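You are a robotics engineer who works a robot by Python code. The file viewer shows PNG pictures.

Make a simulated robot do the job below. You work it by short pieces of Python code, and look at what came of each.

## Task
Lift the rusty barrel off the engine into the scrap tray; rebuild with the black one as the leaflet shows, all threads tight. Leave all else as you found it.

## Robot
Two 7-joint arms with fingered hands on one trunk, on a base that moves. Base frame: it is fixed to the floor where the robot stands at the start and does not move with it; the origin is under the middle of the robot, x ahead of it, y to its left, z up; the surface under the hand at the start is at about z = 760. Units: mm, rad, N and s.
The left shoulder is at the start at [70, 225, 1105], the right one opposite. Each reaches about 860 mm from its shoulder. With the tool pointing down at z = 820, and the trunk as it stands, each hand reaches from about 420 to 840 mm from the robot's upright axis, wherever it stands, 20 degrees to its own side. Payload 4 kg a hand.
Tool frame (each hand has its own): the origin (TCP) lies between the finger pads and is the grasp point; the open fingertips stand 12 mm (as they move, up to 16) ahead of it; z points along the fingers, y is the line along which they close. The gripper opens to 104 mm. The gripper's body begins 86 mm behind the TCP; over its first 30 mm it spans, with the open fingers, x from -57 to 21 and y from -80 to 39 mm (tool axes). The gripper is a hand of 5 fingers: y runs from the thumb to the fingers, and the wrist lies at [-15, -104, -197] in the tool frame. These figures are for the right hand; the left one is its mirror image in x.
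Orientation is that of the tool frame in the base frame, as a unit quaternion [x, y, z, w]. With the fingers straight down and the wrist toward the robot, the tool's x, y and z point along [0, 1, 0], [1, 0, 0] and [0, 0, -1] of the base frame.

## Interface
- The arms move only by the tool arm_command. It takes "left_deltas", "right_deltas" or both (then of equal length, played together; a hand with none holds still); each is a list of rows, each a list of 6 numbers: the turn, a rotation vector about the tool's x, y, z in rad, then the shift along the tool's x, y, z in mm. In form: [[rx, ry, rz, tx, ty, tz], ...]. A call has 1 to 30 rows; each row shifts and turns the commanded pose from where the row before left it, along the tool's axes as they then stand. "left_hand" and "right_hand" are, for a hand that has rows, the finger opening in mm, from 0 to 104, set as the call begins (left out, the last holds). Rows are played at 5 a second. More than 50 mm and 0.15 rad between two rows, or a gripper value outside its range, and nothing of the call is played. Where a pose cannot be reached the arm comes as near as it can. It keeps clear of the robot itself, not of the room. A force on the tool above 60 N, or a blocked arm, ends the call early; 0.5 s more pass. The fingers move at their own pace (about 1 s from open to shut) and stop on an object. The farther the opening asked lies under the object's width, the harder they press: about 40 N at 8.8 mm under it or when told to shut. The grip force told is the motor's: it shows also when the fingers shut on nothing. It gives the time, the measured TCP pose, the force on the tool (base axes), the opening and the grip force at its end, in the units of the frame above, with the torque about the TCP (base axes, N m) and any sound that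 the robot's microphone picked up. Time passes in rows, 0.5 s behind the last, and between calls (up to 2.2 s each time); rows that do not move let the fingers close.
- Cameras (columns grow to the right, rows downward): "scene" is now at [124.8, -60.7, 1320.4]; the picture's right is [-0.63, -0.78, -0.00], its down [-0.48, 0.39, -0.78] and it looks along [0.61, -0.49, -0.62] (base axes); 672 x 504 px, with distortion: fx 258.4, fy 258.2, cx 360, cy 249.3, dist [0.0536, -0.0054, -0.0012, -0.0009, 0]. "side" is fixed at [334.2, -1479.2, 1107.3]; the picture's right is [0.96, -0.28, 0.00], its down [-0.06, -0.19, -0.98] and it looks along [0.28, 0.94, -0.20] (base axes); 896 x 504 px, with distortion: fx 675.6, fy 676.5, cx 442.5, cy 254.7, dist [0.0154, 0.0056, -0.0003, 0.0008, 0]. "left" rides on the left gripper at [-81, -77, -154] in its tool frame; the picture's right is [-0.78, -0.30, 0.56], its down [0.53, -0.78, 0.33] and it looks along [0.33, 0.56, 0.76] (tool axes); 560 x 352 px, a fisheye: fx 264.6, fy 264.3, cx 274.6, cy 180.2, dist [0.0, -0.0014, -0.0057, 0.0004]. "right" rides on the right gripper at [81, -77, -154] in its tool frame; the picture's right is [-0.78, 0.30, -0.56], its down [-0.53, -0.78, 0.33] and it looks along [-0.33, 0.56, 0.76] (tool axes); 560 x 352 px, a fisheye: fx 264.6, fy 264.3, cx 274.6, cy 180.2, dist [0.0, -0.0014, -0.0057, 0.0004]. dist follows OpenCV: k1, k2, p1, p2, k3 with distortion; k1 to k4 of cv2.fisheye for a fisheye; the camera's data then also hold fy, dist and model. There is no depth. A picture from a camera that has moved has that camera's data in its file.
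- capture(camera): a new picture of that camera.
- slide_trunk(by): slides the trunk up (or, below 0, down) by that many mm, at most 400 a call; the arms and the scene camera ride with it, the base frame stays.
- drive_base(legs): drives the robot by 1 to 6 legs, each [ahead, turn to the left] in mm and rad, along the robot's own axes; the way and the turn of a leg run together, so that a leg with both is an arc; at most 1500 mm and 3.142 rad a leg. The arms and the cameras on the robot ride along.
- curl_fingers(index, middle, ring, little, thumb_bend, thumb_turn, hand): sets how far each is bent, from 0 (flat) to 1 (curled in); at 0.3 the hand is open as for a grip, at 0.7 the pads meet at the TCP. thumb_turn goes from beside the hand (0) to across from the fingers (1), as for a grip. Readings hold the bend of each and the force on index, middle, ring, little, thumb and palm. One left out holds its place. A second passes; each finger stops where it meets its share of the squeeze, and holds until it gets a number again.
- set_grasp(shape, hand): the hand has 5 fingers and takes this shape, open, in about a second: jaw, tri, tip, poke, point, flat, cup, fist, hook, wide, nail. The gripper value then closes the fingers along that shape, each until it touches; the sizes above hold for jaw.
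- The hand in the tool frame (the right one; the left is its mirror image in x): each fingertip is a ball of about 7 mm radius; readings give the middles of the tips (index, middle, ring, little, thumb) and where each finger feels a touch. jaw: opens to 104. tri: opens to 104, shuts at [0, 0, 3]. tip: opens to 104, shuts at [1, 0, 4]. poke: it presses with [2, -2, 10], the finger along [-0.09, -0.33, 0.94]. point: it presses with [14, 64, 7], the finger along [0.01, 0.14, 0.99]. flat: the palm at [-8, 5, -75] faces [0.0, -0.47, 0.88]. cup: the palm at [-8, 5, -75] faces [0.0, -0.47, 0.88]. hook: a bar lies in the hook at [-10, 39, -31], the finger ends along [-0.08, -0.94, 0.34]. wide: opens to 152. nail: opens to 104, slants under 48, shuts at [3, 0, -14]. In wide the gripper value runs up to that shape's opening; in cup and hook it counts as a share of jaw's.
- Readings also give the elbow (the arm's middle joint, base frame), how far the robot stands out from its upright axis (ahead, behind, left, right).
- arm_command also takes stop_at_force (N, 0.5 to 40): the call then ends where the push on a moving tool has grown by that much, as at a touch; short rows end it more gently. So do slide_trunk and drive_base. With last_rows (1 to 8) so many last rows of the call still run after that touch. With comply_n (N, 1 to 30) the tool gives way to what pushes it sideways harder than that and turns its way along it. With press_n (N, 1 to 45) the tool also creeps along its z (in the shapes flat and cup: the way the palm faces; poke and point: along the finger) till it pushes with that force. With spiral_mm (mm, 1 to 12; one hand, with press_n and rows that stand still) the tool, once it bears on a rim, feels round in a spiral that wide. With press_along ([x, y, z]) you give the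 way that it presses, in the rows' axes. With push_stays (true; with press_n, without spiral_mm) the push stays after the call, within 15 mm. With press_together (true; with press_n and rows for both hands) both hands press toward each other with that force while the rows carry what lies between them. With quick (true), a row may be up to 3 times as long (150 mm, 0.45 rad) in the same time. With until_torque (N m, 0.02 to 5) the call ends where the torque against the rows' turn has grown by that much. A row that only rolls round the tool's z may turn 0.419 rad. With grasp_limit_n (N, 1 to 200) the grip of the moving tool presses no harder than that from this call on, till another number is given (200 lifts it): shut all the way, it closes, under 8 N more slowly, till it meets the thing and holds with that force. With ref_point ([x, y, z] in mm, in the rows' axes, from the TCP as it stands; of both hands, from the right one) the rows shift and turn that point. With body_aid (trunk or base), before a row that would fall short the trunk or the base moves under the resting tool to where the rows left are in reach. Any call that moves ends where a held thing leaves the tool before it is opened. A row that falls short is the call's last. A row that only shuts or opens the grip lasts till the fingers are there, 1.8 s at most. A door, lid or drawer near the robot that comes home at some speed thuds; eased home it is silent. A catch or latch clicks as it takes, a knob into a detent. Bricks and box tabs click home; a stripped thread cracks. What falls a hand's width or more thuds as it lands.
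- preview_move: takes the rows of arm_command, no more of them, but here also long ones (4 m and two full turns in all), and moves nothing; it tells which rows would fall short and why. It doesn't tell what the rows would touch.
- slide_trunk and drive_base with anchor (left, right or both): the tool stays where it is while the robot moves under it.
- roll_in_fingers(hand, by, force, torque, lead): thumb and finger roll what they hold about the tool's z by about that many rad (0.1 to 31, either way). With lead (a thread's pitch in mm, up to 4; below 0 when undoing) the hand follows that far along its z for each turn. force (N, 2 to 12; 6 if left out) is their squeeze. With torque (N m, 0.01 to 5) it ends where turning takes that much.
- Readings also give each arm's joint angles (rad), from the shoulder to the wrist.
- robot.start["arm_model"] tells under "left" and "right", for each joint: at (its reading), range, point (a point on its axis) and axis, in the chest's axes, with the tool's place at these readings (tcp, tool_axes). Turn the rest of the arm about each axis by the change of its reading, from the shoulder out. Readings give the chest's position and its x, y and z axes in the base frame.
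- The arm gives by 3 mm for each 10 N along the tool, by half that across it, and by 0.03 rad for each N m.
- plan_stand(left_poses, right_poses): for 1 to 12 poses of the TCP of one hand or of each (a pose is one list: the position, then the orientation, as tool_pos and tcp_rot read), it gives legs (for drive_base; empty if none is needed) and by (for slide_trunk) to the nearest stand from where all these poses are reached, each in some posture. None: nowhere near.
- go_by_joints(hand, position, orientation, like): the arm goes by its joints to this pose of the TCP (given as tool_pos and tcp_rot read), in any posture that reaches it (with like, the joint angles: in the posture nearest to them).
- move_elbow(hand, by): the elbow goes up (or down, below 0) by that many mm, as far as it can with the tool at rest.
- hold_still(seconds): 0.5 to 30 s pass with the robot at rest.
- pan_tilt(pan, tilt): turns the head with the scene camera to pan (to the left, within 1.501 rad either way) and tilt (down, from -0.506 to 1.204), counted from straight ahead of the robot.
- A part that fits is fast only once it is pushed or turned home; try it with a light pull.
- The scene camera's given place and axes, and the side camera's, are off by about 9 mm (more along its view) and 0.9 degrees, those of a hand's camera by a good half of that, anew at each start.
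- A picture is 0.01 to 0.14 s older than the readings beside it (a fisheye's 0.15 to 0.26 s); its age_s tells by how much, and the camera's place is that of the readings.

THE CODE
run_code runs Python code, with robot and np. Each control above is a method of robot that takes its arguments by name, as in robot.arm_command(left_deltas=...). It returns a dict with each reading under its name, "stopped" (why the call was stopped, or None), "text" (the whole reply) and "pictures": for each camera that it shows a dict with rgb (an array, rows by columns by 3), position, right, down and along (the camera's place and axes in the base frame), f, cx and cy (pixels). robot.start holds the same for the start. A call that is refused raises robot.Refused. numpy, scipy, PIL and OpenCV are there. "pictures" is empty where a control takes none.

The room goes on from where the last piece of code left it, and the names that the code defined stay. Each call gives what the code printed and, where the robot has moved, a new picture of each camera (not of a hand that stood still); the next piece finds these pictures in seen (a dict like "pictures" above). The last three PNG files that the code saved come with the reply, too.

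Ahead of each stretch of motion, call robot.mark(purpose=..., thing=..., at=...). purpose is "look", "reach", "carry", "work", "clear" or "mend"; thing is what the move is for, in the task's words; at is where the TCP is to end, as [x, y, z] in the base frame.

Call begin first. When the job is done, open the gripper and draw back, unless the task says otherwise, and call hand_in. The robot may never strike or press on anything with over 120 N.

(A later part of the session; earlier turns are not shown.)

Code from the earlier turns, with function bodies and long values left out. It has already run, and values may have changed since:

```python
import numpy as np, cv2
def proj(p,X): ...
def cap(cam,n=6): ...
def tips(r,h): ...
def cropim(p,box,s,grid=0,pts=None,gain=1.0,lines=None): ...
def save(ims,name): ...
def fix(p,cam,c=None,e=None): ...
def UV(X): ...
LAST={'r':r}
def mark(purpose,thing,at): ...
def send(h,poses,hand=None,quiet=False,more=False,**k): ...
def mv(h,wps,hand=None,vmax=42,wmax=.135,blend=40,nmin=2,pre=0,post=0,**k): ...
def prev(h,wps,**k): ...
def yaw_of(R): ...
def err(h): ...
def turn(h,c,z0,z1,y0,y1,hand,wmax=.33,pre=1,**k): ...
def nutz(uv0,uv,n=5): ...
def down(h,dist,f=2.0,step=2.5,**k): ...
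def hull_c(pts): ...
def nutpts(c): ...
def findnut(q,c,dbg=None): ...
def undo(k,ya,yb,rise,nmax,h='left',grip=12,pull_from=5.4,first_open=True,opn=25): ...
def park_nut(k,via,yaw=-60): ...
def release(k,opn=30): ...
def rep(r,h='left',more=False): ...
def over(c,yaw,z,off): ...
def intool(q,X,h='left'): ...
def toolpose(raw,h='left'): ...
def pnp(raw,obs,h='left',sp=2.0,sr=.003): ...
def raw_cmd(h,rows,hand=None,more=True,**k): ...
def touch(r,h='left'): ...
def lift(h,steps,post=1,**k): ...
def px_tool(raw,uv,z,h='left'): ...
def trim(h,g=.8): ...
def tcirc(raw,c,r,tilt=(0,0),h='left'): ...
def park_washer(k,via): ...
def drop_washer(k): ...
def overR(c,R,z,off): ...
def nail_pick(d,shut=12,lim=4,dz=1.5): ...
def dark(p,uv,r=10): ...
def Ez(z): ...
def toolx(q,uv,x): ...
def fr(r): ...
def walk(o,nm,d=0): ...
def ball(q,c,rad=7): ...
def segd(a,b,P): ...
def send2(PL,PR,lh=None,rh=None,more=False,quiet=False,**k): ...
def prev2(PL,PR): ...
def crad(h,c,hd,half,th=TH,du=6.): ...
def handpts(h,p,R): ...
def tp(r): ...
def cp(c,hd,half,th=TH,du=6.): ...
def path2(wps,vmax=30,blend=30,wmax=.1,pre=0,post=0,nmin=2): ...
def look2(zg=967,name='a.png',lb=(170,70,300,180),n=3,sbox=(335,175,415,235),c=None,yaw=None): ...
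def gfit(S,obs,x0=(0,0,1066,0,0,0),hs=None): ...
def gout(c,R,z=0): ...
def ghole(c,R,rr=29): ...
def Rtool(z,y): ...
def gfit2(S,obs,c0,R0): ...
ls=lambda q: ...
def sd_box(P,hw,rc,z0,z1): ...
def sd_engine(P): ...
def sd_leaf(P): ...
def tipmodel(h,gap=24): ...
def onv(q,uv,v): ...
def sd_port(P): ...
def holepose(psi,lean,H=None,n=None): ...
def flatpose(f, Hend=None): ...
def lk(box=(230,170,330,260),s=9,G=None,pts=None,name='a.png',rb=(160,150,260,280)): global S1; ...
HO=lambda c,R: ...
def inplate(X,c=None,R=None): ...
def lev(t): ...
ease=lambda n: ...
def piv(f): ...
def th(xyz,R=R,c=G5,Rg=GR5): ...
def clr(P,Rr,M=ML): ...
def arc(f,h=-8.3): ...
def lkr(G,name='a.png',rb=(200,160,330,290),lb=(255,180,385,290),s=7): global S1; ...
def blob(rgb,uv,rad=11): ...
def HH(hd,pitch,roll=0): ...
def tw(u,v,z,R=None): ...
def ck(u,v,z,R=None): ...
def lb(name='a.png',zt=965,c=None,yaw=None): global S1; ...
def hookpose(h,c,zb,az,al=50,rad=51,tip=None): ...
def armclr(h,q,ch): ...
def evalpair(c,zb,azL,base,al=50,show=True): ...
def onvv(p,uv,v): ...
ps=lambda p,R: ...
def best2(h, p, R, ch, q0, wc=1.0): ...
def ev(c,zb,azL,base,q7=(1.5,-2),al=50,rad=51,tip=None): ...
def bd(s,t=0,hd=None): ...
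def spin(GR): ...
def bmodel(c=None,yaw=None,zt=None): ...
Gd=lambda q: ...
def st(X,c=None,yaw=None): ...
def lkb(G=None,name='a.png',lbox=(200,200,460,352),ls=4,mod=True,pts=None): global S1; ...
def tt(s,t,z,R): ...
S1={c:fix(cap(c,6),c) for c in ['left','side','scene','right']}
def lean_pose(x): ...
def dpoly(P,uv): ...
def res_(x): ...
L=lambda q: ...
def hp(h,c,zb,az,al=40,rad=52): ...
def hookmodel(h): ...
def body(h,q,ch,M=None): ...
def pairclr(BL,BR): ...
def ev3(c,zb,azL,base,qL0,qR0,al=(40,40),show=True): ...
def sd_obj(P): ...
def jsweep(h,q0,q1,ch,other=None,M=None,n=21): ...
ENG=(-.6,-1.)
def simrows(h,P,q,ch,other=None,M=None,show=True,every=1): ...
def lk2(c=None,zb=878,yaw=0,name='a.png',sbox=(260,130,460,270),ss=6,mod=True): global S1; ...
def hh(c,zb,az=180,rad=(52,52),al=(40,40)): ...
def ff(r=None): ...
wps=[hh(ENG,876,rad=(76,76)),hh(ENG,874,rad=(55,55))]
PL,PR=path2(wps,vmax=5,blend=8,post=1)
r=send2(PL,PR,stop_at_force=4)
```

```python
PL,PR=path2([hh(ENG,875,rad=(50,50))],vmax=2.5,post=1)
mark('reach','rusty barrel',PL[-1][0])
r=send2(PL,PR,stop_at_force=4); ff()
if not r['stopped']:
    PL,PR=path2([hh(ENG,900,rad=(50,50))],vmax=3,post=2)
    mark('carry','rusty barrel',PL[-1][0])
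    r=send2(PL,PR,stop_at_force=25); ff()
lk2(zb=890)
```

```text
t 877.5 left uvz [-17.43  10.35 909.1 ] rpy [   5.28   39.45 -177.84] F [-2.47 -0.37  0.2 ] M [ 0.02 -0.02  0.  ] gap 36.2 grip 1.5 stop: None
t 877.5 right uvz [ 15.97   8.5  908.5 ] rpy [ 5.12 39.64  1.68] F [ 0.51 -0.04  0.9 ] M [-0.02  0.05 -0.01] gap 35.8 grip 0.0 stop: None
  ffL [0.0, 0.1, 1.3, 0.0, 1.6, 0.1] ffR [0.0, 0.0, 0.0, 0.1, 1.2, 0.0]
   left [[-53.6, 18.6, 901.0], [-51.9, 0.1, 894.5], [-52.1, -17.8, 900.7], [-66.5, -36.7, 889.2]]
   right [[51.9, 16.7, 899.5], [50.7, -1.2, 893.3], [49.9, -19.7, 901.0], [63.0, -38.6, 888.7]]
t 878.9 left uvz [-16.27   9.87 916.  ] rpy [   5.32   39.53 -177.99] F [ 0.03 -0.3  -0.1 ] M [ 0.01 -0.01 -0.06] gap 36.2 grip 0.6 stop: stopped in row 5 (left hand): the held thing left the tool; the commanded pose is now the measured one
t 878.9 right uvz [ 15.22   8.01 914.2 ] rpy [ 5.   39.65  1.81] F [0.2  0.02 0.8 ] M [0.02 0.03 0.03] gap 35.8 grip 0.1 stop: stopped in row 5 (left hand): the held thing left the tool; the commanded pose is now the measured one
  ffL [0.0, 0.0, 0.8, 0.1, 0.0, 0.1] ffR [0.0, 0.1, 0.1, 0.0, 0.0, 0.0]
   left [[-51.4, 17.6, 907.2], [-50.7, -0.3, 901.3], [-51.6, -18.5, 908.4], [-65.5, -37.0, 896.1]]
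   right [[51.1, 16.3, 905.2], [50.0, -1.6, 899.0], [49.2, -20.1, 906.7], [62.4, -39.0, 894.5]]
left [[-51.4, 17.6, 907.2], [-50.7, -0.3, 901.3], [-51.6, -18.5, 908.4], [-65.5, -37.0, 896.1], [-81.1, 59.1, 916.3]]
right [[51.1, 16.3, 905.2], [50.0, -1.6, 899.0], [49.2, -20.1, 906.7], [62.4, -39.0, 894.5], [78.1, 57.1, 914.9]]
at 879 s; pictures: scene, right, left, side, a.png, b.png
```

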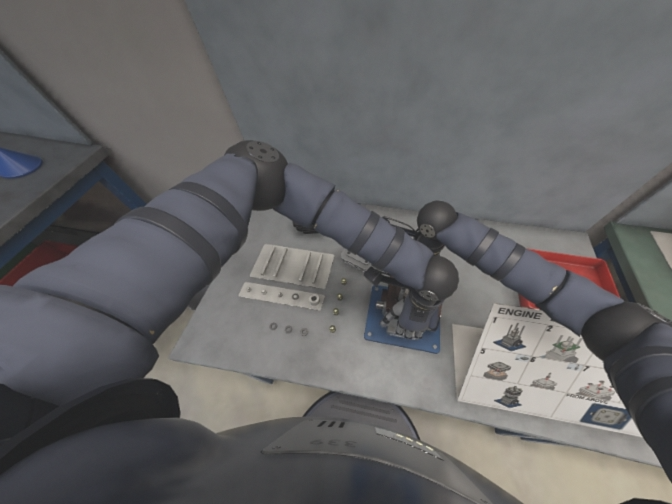

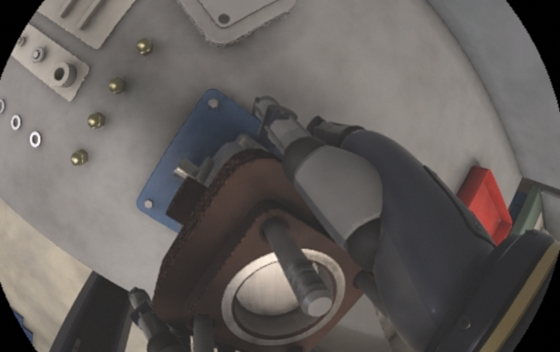

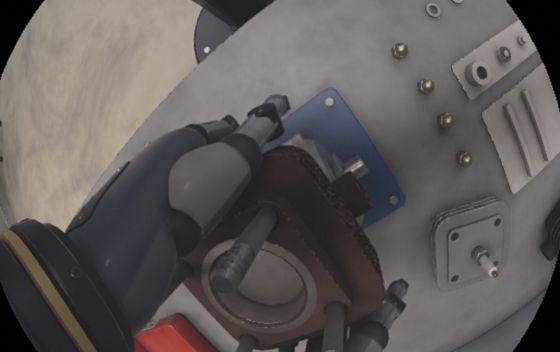

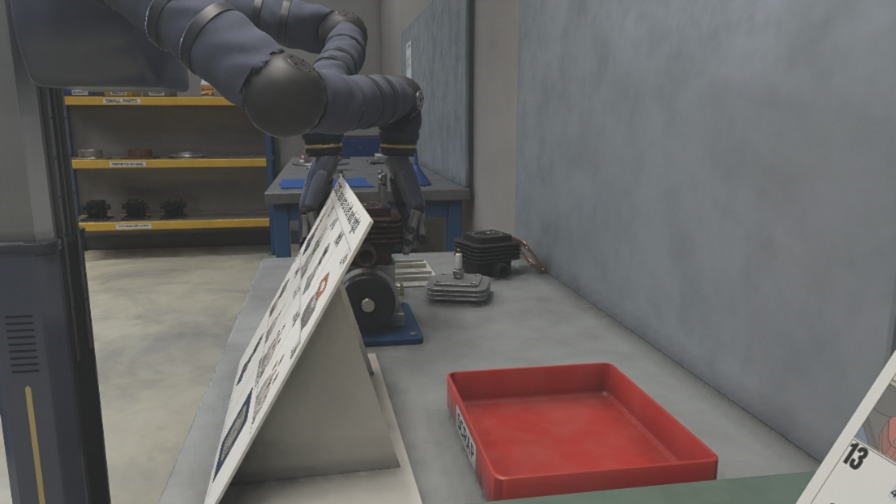

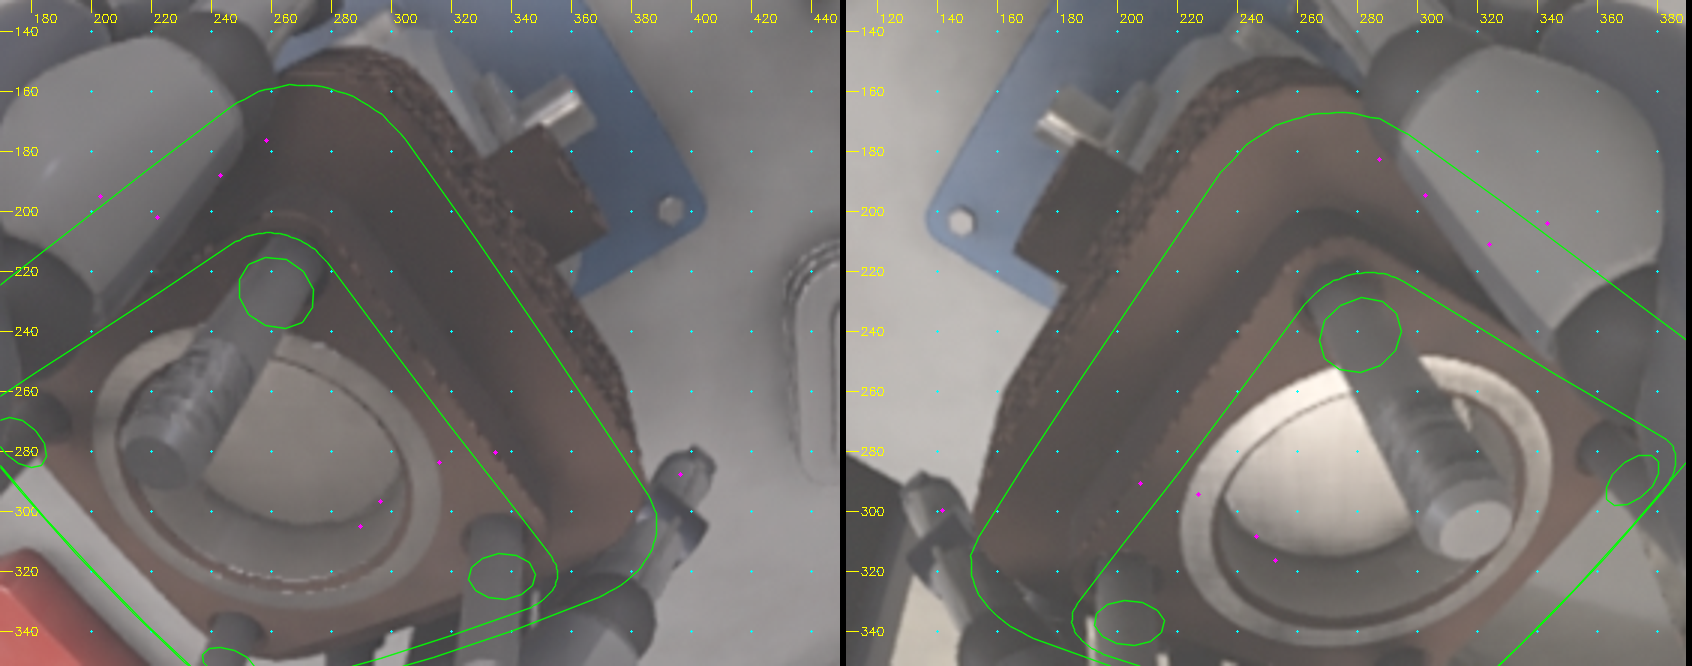

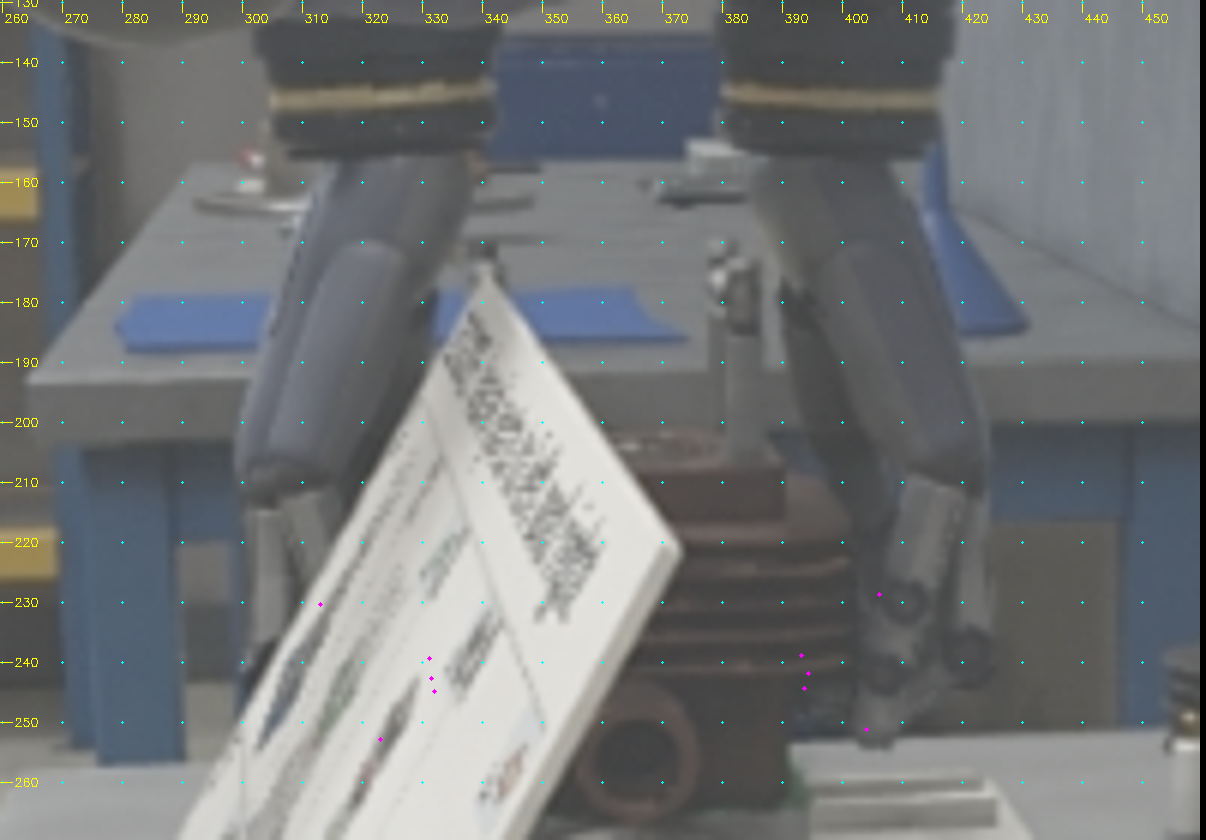

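```python
PL,PR=path2([hh(ENG,910,rad=(50,50))],vmax=4,post=2)
mark('carry','rusty barrel',PL[-1][0])
r=send2(PL,PR,stop_at_force=25); ff()
lk2(zb=902)
```

```text
t 881.8 left uvz [-14.96   8.91 936.5 ] rpy [   4.88   40.33 -178.22] F [ -3.36  -1.48 -19.8 ] M [ 0.07 -0.67 -0.15] gap 35.4 grip 12.6 stop: None
t 881.8 right uvz [ 13.64   7.74 939.2 ] rpy [ 5.96 40.98  2.2 ] F [ -0.51   0.04 -20.6 ] M [0.22 0.8  0.01] gap 35.2 grip 10.3 stop: None
  ffL [12.1, 2.7, 6.6, 3.4, 0.0, 0.0] ffR [9.3, 2.5, 9.3, 0.1, 0.0, 0.0]
   left [[-55.1, 16.9, 920.4], [-51.1, -1.6, 918.9], [-51.2, -19.9, 923.7], [-63.8, -37.9, 915.6]]
   right [[52.0, 15.8, 924.1], [49.6, -2.3, 921.3], [50.3, -21.5, 923.9], [63.3, -40.5, 916.0]]
left [[-55.1, 16.9, 920.4], [-51.1, -1.6, 918.9], [-51.2, -19.9, 923.7], [-63.8, -37.9, 915.6], [-79.9, 58.1, 936.4]]
right [[52.0, 15.8, 924.1], [49.6, -2.3, 921.3], [50.3, -21.5, 923.9], [63.3, -40.5, 916.0], [76.7, 56.6, 938.8]]
at 882 s; pictures: scene, right, left, side, a.png, b.png
```

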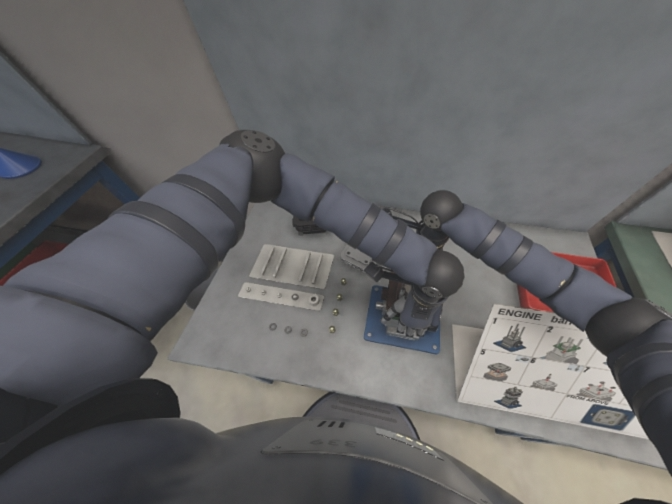

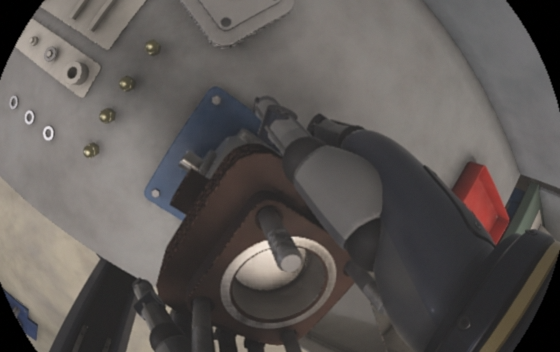

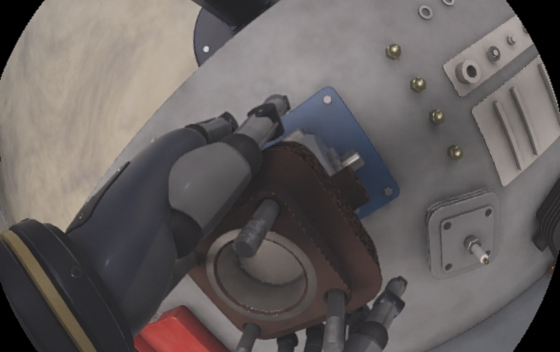

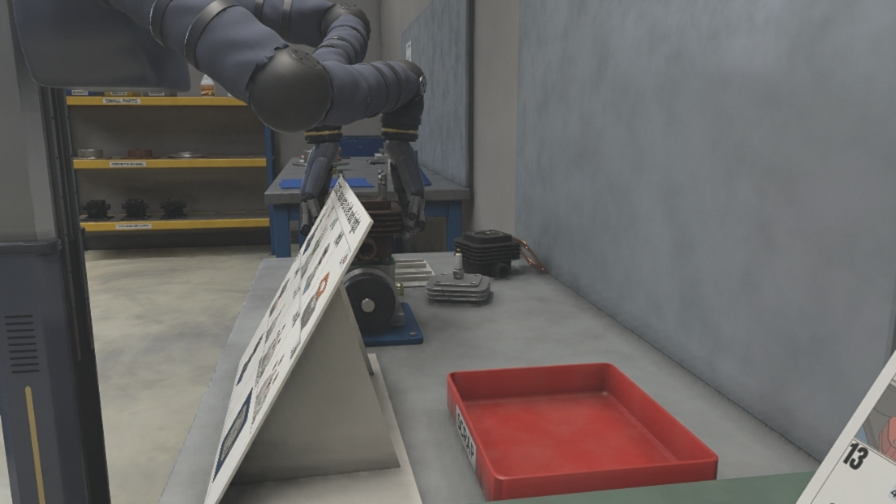

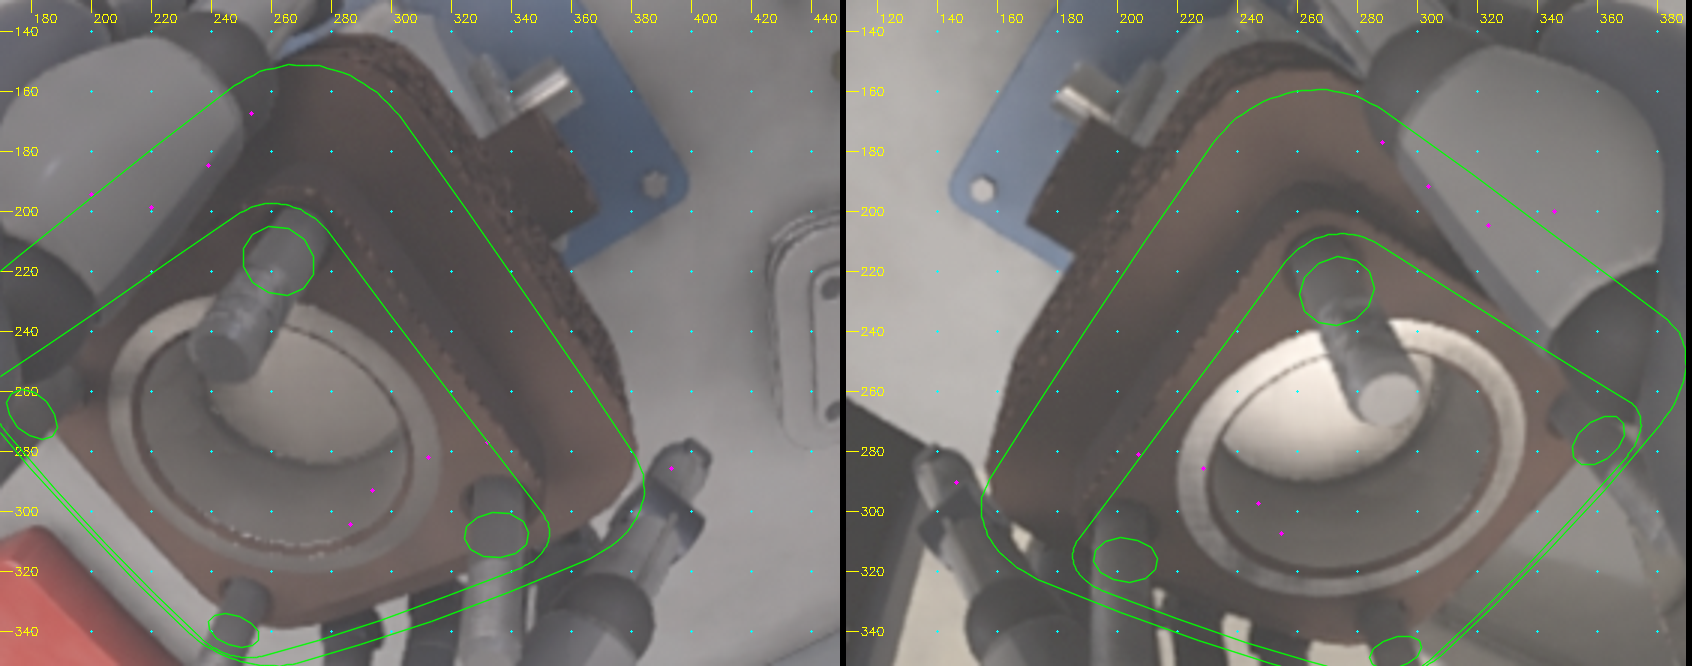

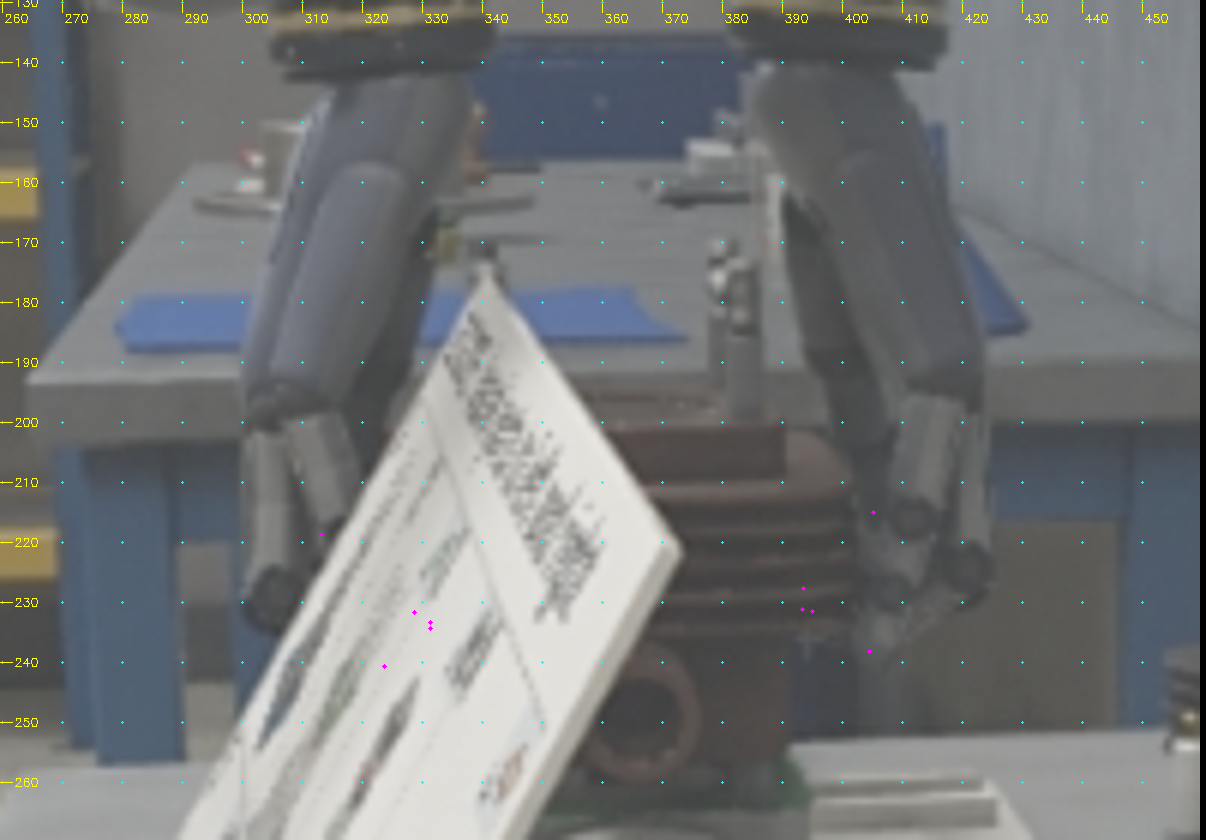

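```python
def hh(c,zb,az=180,rad=(48,48),al=(40,40),dz=(0,0)): return hp('left',c,zb+dz[0],az,al[0],rad[0]),hp('right',c,zb+dz[1],az+180,al[1],rad[1])
def tt_(r=None):
    r=r or LAST['r']
    for h in ('left','right'): print('  tool',h,r[h+'_fingertips'][:4])
tt_()
PL,PR=path2([hh(ENG,930,dz=(1,0)),hh(ENG,985,dz=(1,0))],vmax=7,post=2)
mark('carry','rusty barrel',PL[-1][0])
r=send2(PL,PR); ff(); tt_()
lk2(zb=965,sbox=(260,90,460,270),ss=5)
```

```text
tool left [[-8.0, 41.0, -13.8], [10.5, 38.9, -10.2], [28.8, 35.8, -14.0], [46.8, 50.6, -16.2]]
  tool right [[8.1, 38.8, -13.9], [-10.0, 38.8, -10.3], [-29.2, 37.6, -12.9], [-48.2, 52.5, -15.7]]
t 885.3 left uvz [ -14.04    7.9  1013.7 ] rpy [   5.11   40.6  -178.82] F [ -6.53  -0.12 -20.9 ] M [ 0.13 -0.69 -0.17] gap 35.5 grip 14.1 stop: None
t 885.3 right uvz [  14.57    8.45 1015.2 ] rpy [ 5.92 40.95  2.1 ] F [  2.78  -2.41 -17.5 ] M [ 0.18  0.64 -0.01] gap 35.5 grip 9.0 stop: None
  ffL [12.2, 4.6, 7.9, 3.1, 0.0, 0.1] ffR [7.8, 2.4, 7.7, 0.1, 0.0, 0.1]
   left [[-53.2, 16.9, 998.6], [-50.8, -1.1, 994.4], [-50.6, -20.5, 1000.7], [-63.2, -37.3, 993.2]]
   right [[52.9, 16.5, 1000.1], [50.1, -3.6, 997.3], [51.5, -20.4, 1001.7], [65.4, -39.6, 992.5]]
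  tool left [[-8.5, 39.6, -14.2], [9.5, 40.3, -9.4], [28.8, 35.8, -14.0], [45.8, 50.1, -16.5]]
  tool right [[8.1, 38.8, -13.9], [-12.0, 38.5, -10.1], [-28.8, 36.6, -14.4], [-48.0, 53.1, -16.8]]
left [[-53.2, 16.9, 998.6], [-50.8, -1.1, 994.4], [-50.6, -20.5, 1000.7], [-63.2, -37.3, 993.2], [-78.3, 57.9, 1013.1]]
right [[52.9, 16.5, 1000.1], [50.1, -3.6, 997.3], [51.5, -20.4, 1001.7], [65.4, -39.6, 992.5], [77.7, 57.2, 1014.8]]
at 885 s; pictures: scene, right, left, side, a.png, b.png
```

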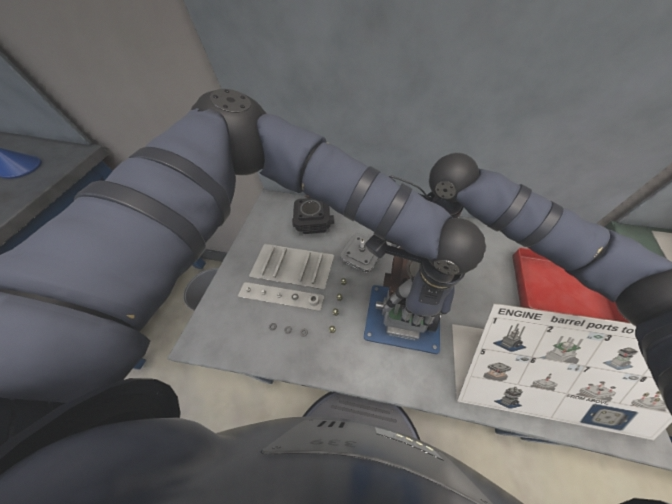

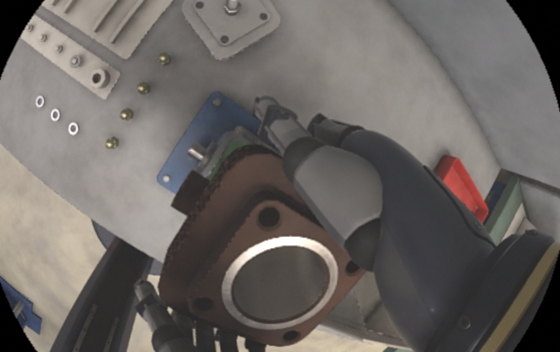

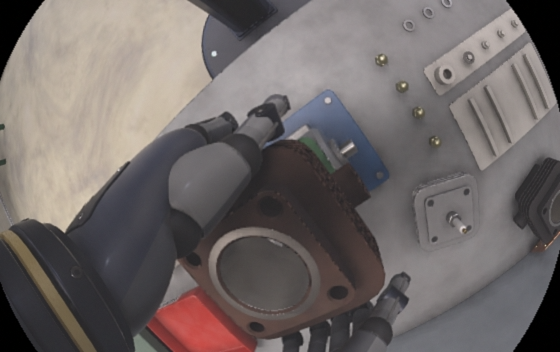

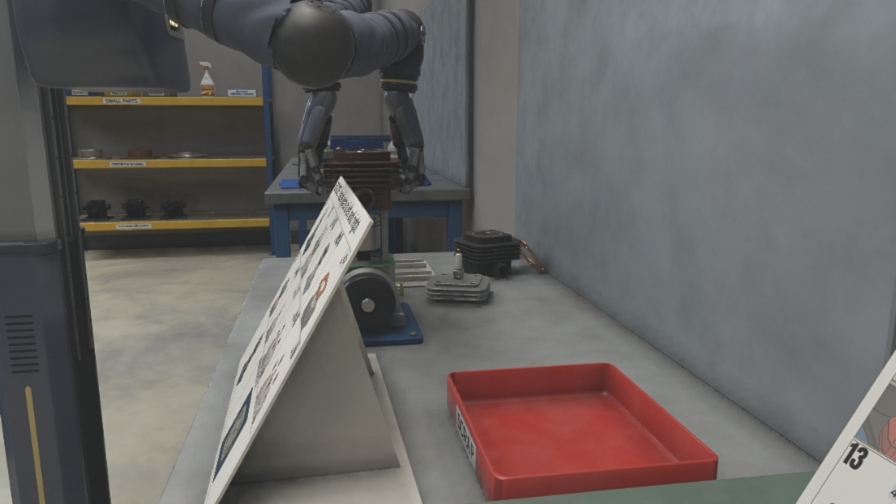

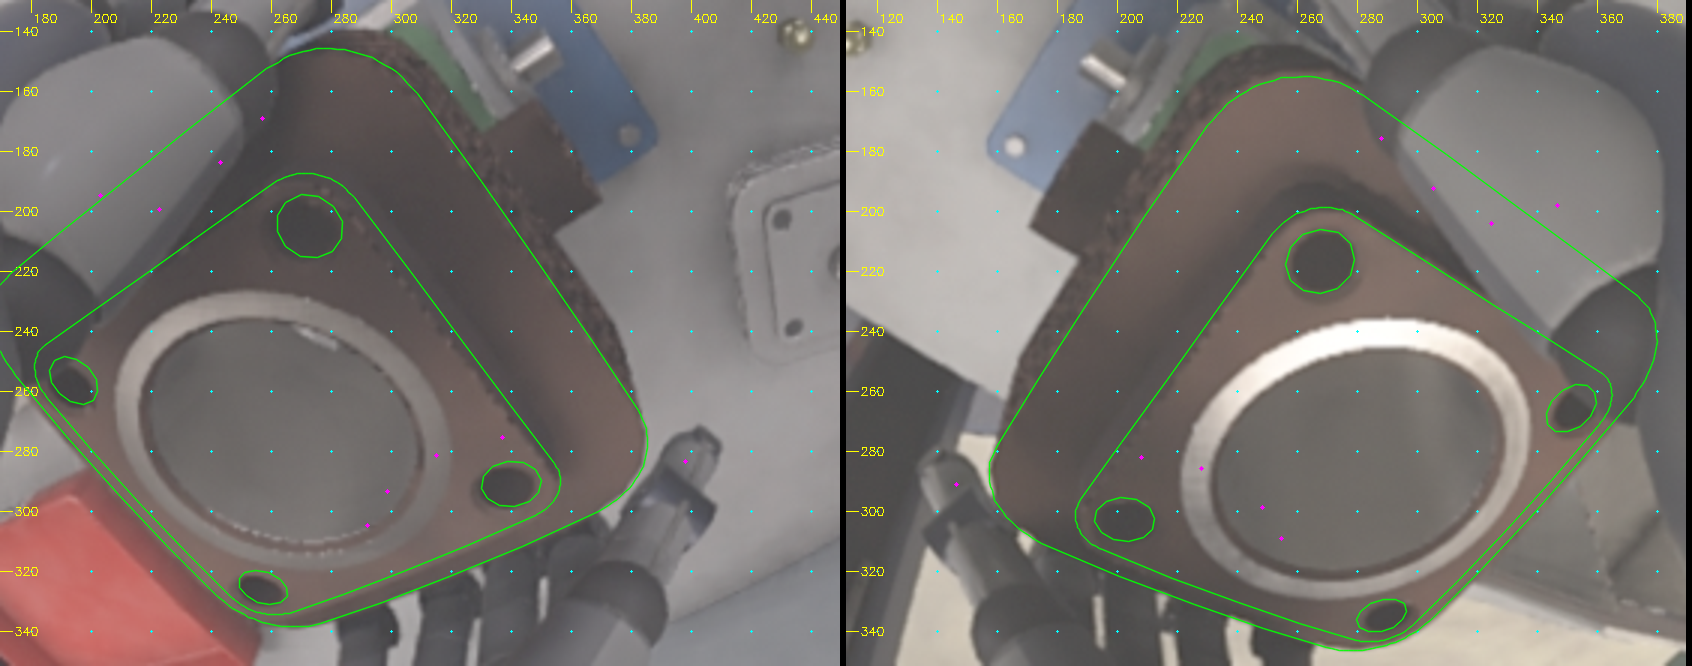

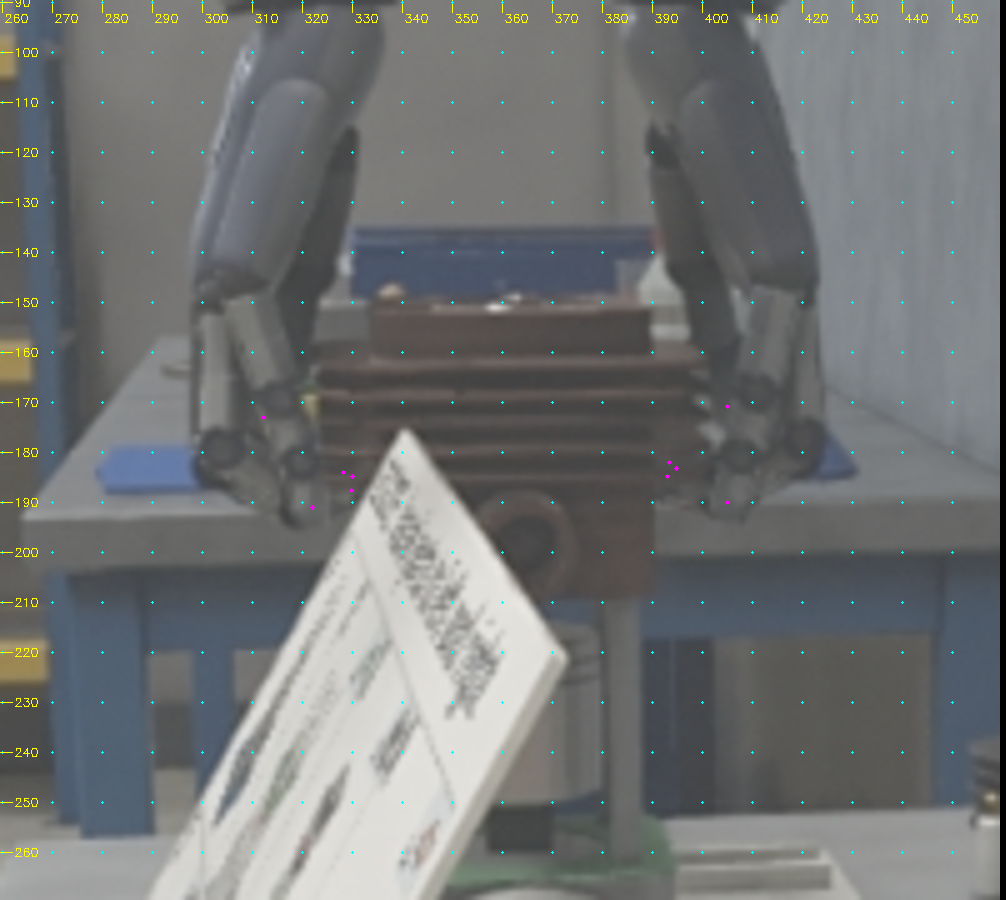

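```python
PL,PR=path2([hh(ENG,1058,dz=(1,0))],vmax=7,post=2)
mark('carry','rusty barrel',PL[-1][0])
r=send2(PL,PR,more=True); ff(); tt_()
lk2(zb=1038,sbox=(260,50,460,230),ss=5)
```

```text
t 888.8 left uvz [ -11.79   10.26 1086.5 ] rpy [   5.03   40.5  -178.76] F [ -4.38  -0.38 -19.9 ] M [ 0.16 -0.65 -0.06] gap 35.5 grip 12.5 stop: None
    ff [11.3, 5.4, 8.4, 0.0, 0.1, 0.0] tips [-7.8, 40.1, -14.8] [-49.3, 49.5, -41.8] q [1.672, 0.072, -1.726, 1.899, 1.553, -1.421, -1.311] elbow [  -7.49  294.85 1358.8 ] chest z 1325.3 ['f: [1.396, -3.665]', 'of: [1.92, -2.618]']
t 888.8 right uvz [  15.92    8.09 1089.4 ] rpy [ 6.16 40.86  2.53] F [  4.79  -0.58 -19.7 ] M [0.23 0.64 0.03] gap 35.0 grip 11.0 stop: None
    ff [7.1, 4.0, 10.1, 0.5, 0.1, 0.0] tips [8.4, 38.5, -14.9] [49.0, 47.7, -41.0] q [1.328, 0.476, -1.326, 1.789, 1.457, -1.758, 1.267] elbow [ -48.86 -291.83 1258.9 ] chest z 1325.3 ['f: [1.396, -3.665]', 'of: [1.92, -2.618]']
  ffL [11.3, 5.4, 8.4, 0.0, 0.1, 0.0] ffR [7.1, 4.0, 10.1, 0.5, 0.1, 0.0]
   left [[-51.8, 18.5, 1071.6], [-47.8, 1.3, 1068.7], [-48.3, -18.1, 1073.6], [-63.6, -34.2, 1064.3]]
   right [[54.7, 16.6, 1075.3], [52.7, -1.7, 1070.9], [54.2, -20.1, 1073.7], [66.1, -40.1, 1067.6]]
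  tool left [[-7.8, 40.1, -14.8], [9.4, 38.8, -10.0], [28.8, 35.8, -14.0], [45.0, 53.3, -16.9]]
  tool right [[8.4, 38.5, -14.9], [-10.0, 39.8, -10.4], [-28.4, 39.0, -13.6], [-48.4, 51.8, -17.0]]
left [[-51.8, 18.5, 1071.6], [-47.8, 1.3, 1068.7], [-48.3, -18.1, 1073.6], [-63.6, -34.2, 1064.3], [-76.1, 60.1, 1086.1]]
right [[54.7, 16.6, 1075.3], [52.7, -1.7, 1070.9], [54.2, -20.1, 1073.7], [66.1, -40.1, 1067.6], [78.8, 57.1, 1089.2]]
at 889 s; pictures: scene, right, left, side, a.png, b.png
```

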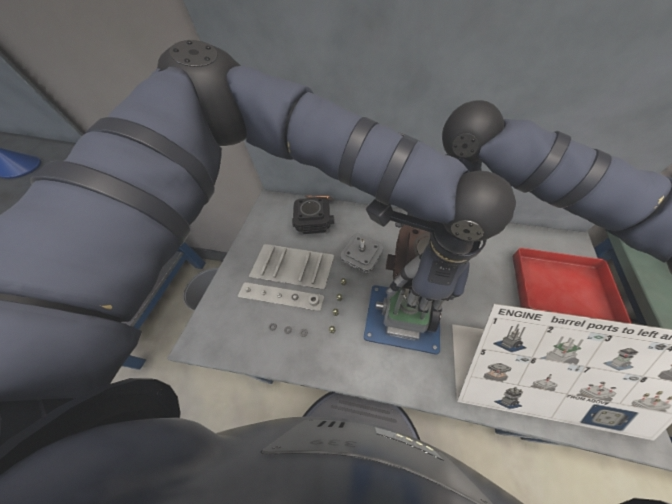

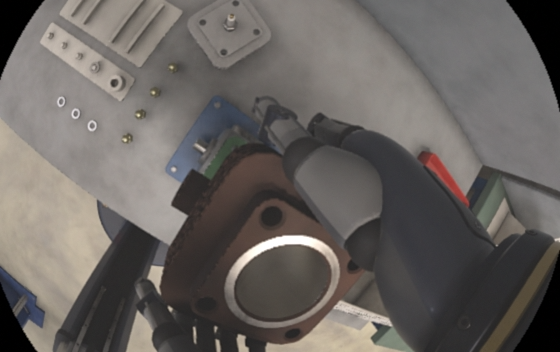

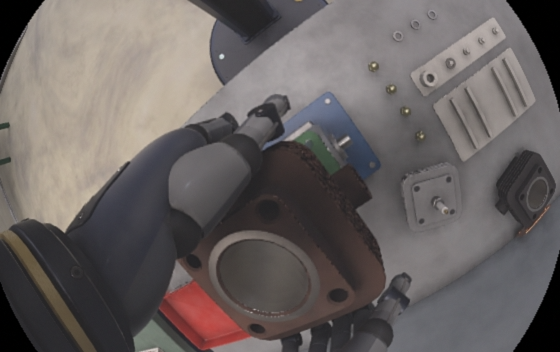

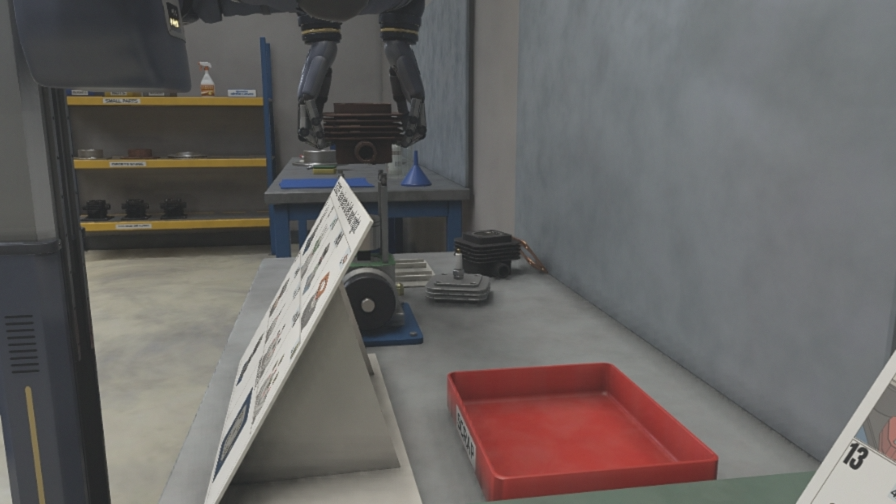

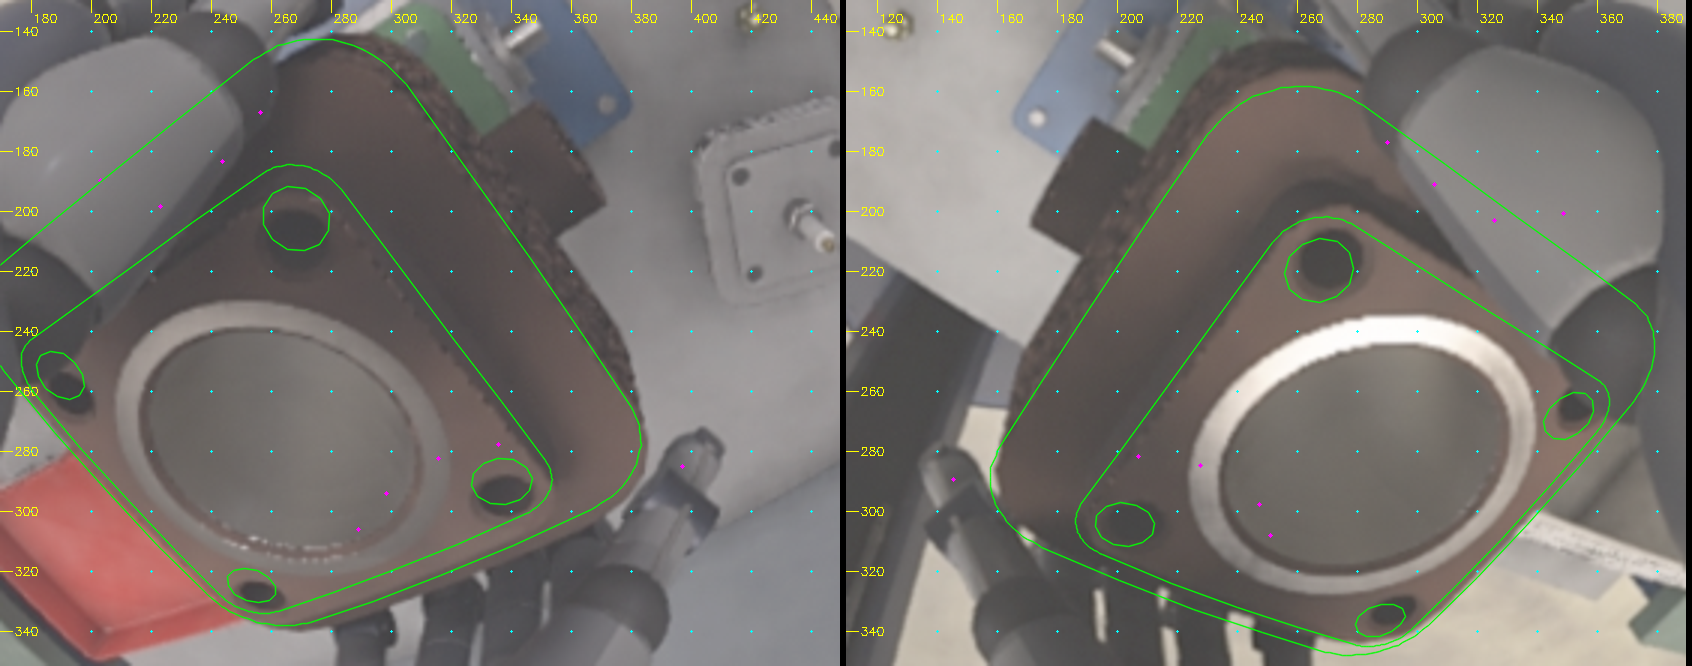

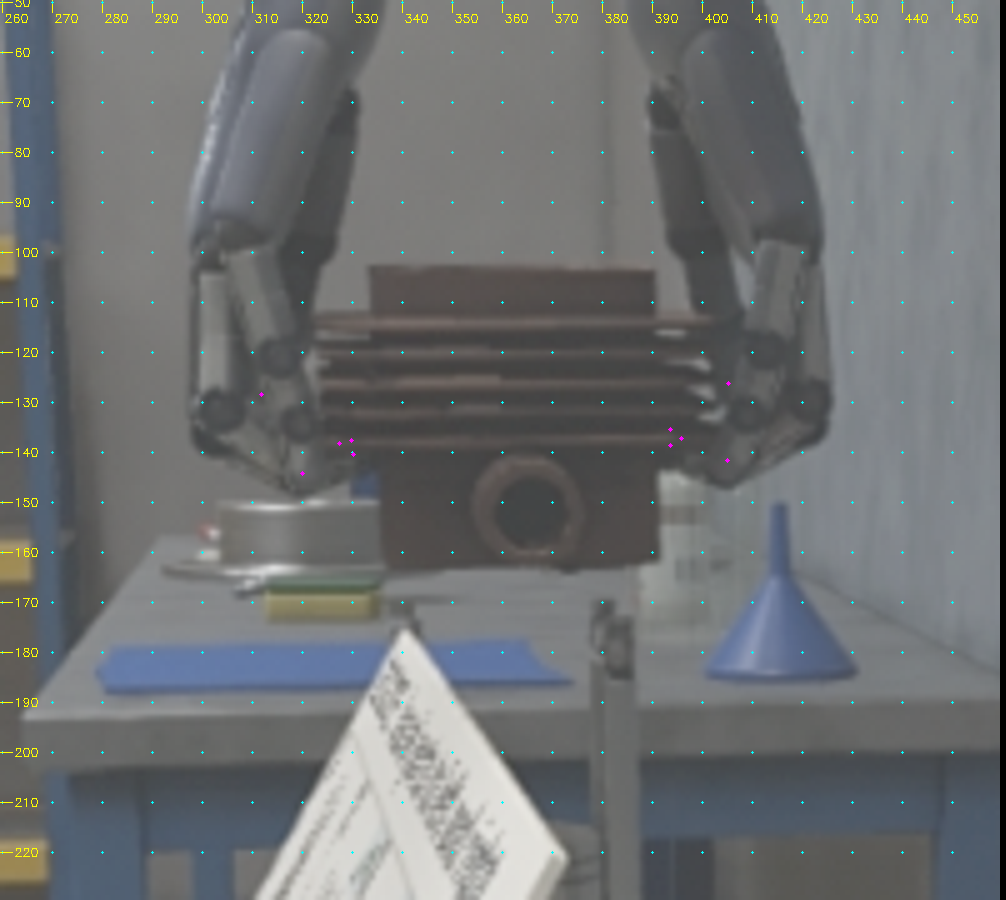

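```python
BST=np.array([-.6,-1,1058,180.]); DZ=(1,0); RAD=(48,48)
def bpath(keys,vmax=10,dmax=2.5,blend=25,post=1,k0=None):
    K=np.array([BST if k0 is None else k0]+list(keys),float)
    seg=[max(np.linalg.norm(K[i+1,:3]-K[i,:3]),abs(K[i+1,3]-K[i,3])*vmax/dmax,1e-3) for i in range(len(K)-1)]; s=np.r_[0,np.cumsum(seg)]
    lin=lambda t:np.array([np.interp(t,s,K[:,k]) for k in range(4)])
    def at(t):
        for i in range(1,len(s)-1):
            b=min(blend,seg[i-1]/2,seg[i]/2)
            if abs(t-s[i])<b: w=(t-s[i]+b)/(2*b); return (1-w)**2*lin(s[i]-b)+2*w*(1-w)*K[i]+w*w*lin(s[i]+b)
        return lin(t)
    n=2
    while True:
        w=np.minimum(np.minimum(np.arange(1,n+1)/4.,np.arange(n,0,-1)/4.),1.)
        if s[-1]*w.max()/w.sum()<=vmax: break
        n+=1
    X=[at(t) for t in np.cumsum(w)/w.sum()*s[-1]]; X+=[X[-1]]*post
    P=[hh(x[:2],x[2],x[3],RAD,dz=DZ) for x in X]
    return [p[0] for p in P],[p[1] for p in P]
def bgo(keys,thing,purpose='carry',more=True,**k):
    global BST
    kk={a:k.pop(a) for a in ('vmax','dmax','blend','post') if a in k}
    PL,PR=bpath(keys,**kk); mark(purpose,thing,PL[-1][0]); r=send2(PL,PR,more=more,**k); ff()
    if not r['stopped']: BST=np.array(keys[-1],float)
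    return r
keys=[(10,-1,1085,172),(60,20,1095,143)]
PL,PR=bpath(keys); prev2(PL,PR)
r=bgo(keys,'rusty barrel'); tt_()
```

```text
19 every row is in reach
left fingertips at the last pose, as now bent (base frame): [[556.0, -327.0, 1115.0], [545.0, -342.0, 1113.0], [533.0, -356.0, 1118.0], [511.0, -358.0, 1109.0], [566.0, -280.0, 1131.0]]
right fingertips at the last pose, as now bent (base frame): [[633.0, -401.0, 1117.0], [619.0, -412.0, 1113.0], [607.0, -427.0, 1116.0], [603.0, -449.0, 1110.0], [678.0, -387.0, 1131.0]]
t 893.1 left uvz [  58.79   36.17 1121.  ] rpy [  5.13  40.31 144.53] F [ -5.03   2.76 -18.9 ] M [-0.27 -0.62 -0.11] gap 35.5 grip 12.6 stop: None
    ff [10.3, 4.2, 8.0, 2.5, 0.1, 0.0] tips [-7.8, 40.1, -14.8] [-49.3, 49.5, -41.8] q [1.686, 0.278, -1.653, 1.845, 1.609, -1.456, -2.217] elbow [ -12.83  363.28 1364.7 ] chest z 1327.9 ['f: [2.443, -4.014]', 'f: [1.396, -3.142]']
t 893.1 right uvz [  80.61   18.05 1124.  ] rpy [  5.97  41.16 -34.3 ] F [  5.33  -3.64 -19.5 ] M [0.57 0.38 0.11] gap 35.0 grip 11.7 stop: None
    ff [7.8, 4.9, 10.0, 0.4, 0.1, 0.1] tips [8.4, 38.5, -14.9] [49.0, 47.7, -41.0] q [1.419, 0.471, -1.316, 1.632, 1.517, -1.742, 1.772] elbow [ -43.94 -289.98 1287.1 ] chest z 1327.9 ['f: [2.443, -4.014]', 'f: [1.396, -3.142]']
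  ffL [10.3, 4.2, 8.0, 2.5, 0.1, 0.0] ffR [7.8, 4.9, 10.0, 0.4, 0.1, 0.1]
   left [[31.7, 66.7, 1106.2], [24.5, 50.5, 1103.3], [12.5, 35.3, 1108.3], [-8.9, 28.1, 1099.7]]
   right [[116.7, 1.7, 1109.7], [104.1, -11.8, 1105.4], [94.4, -27.5, 1108.2], [93.1, -50.8, 1101.4]]
  tool left [[-7.8, 40.1, -14.8], [9.4, 38.8, -10.0], [28.8, 35.8, -14.0], [47.5, 50.9, -15.8]]
  tool right [[8.4, 38.5, -14.9], [-10.0, 39.8, -10.4], [-28.4, 39.0, -13.6], [-47.9, 53.1, -17.2]]
at 893 s; pictures: scene, right, left, side
```

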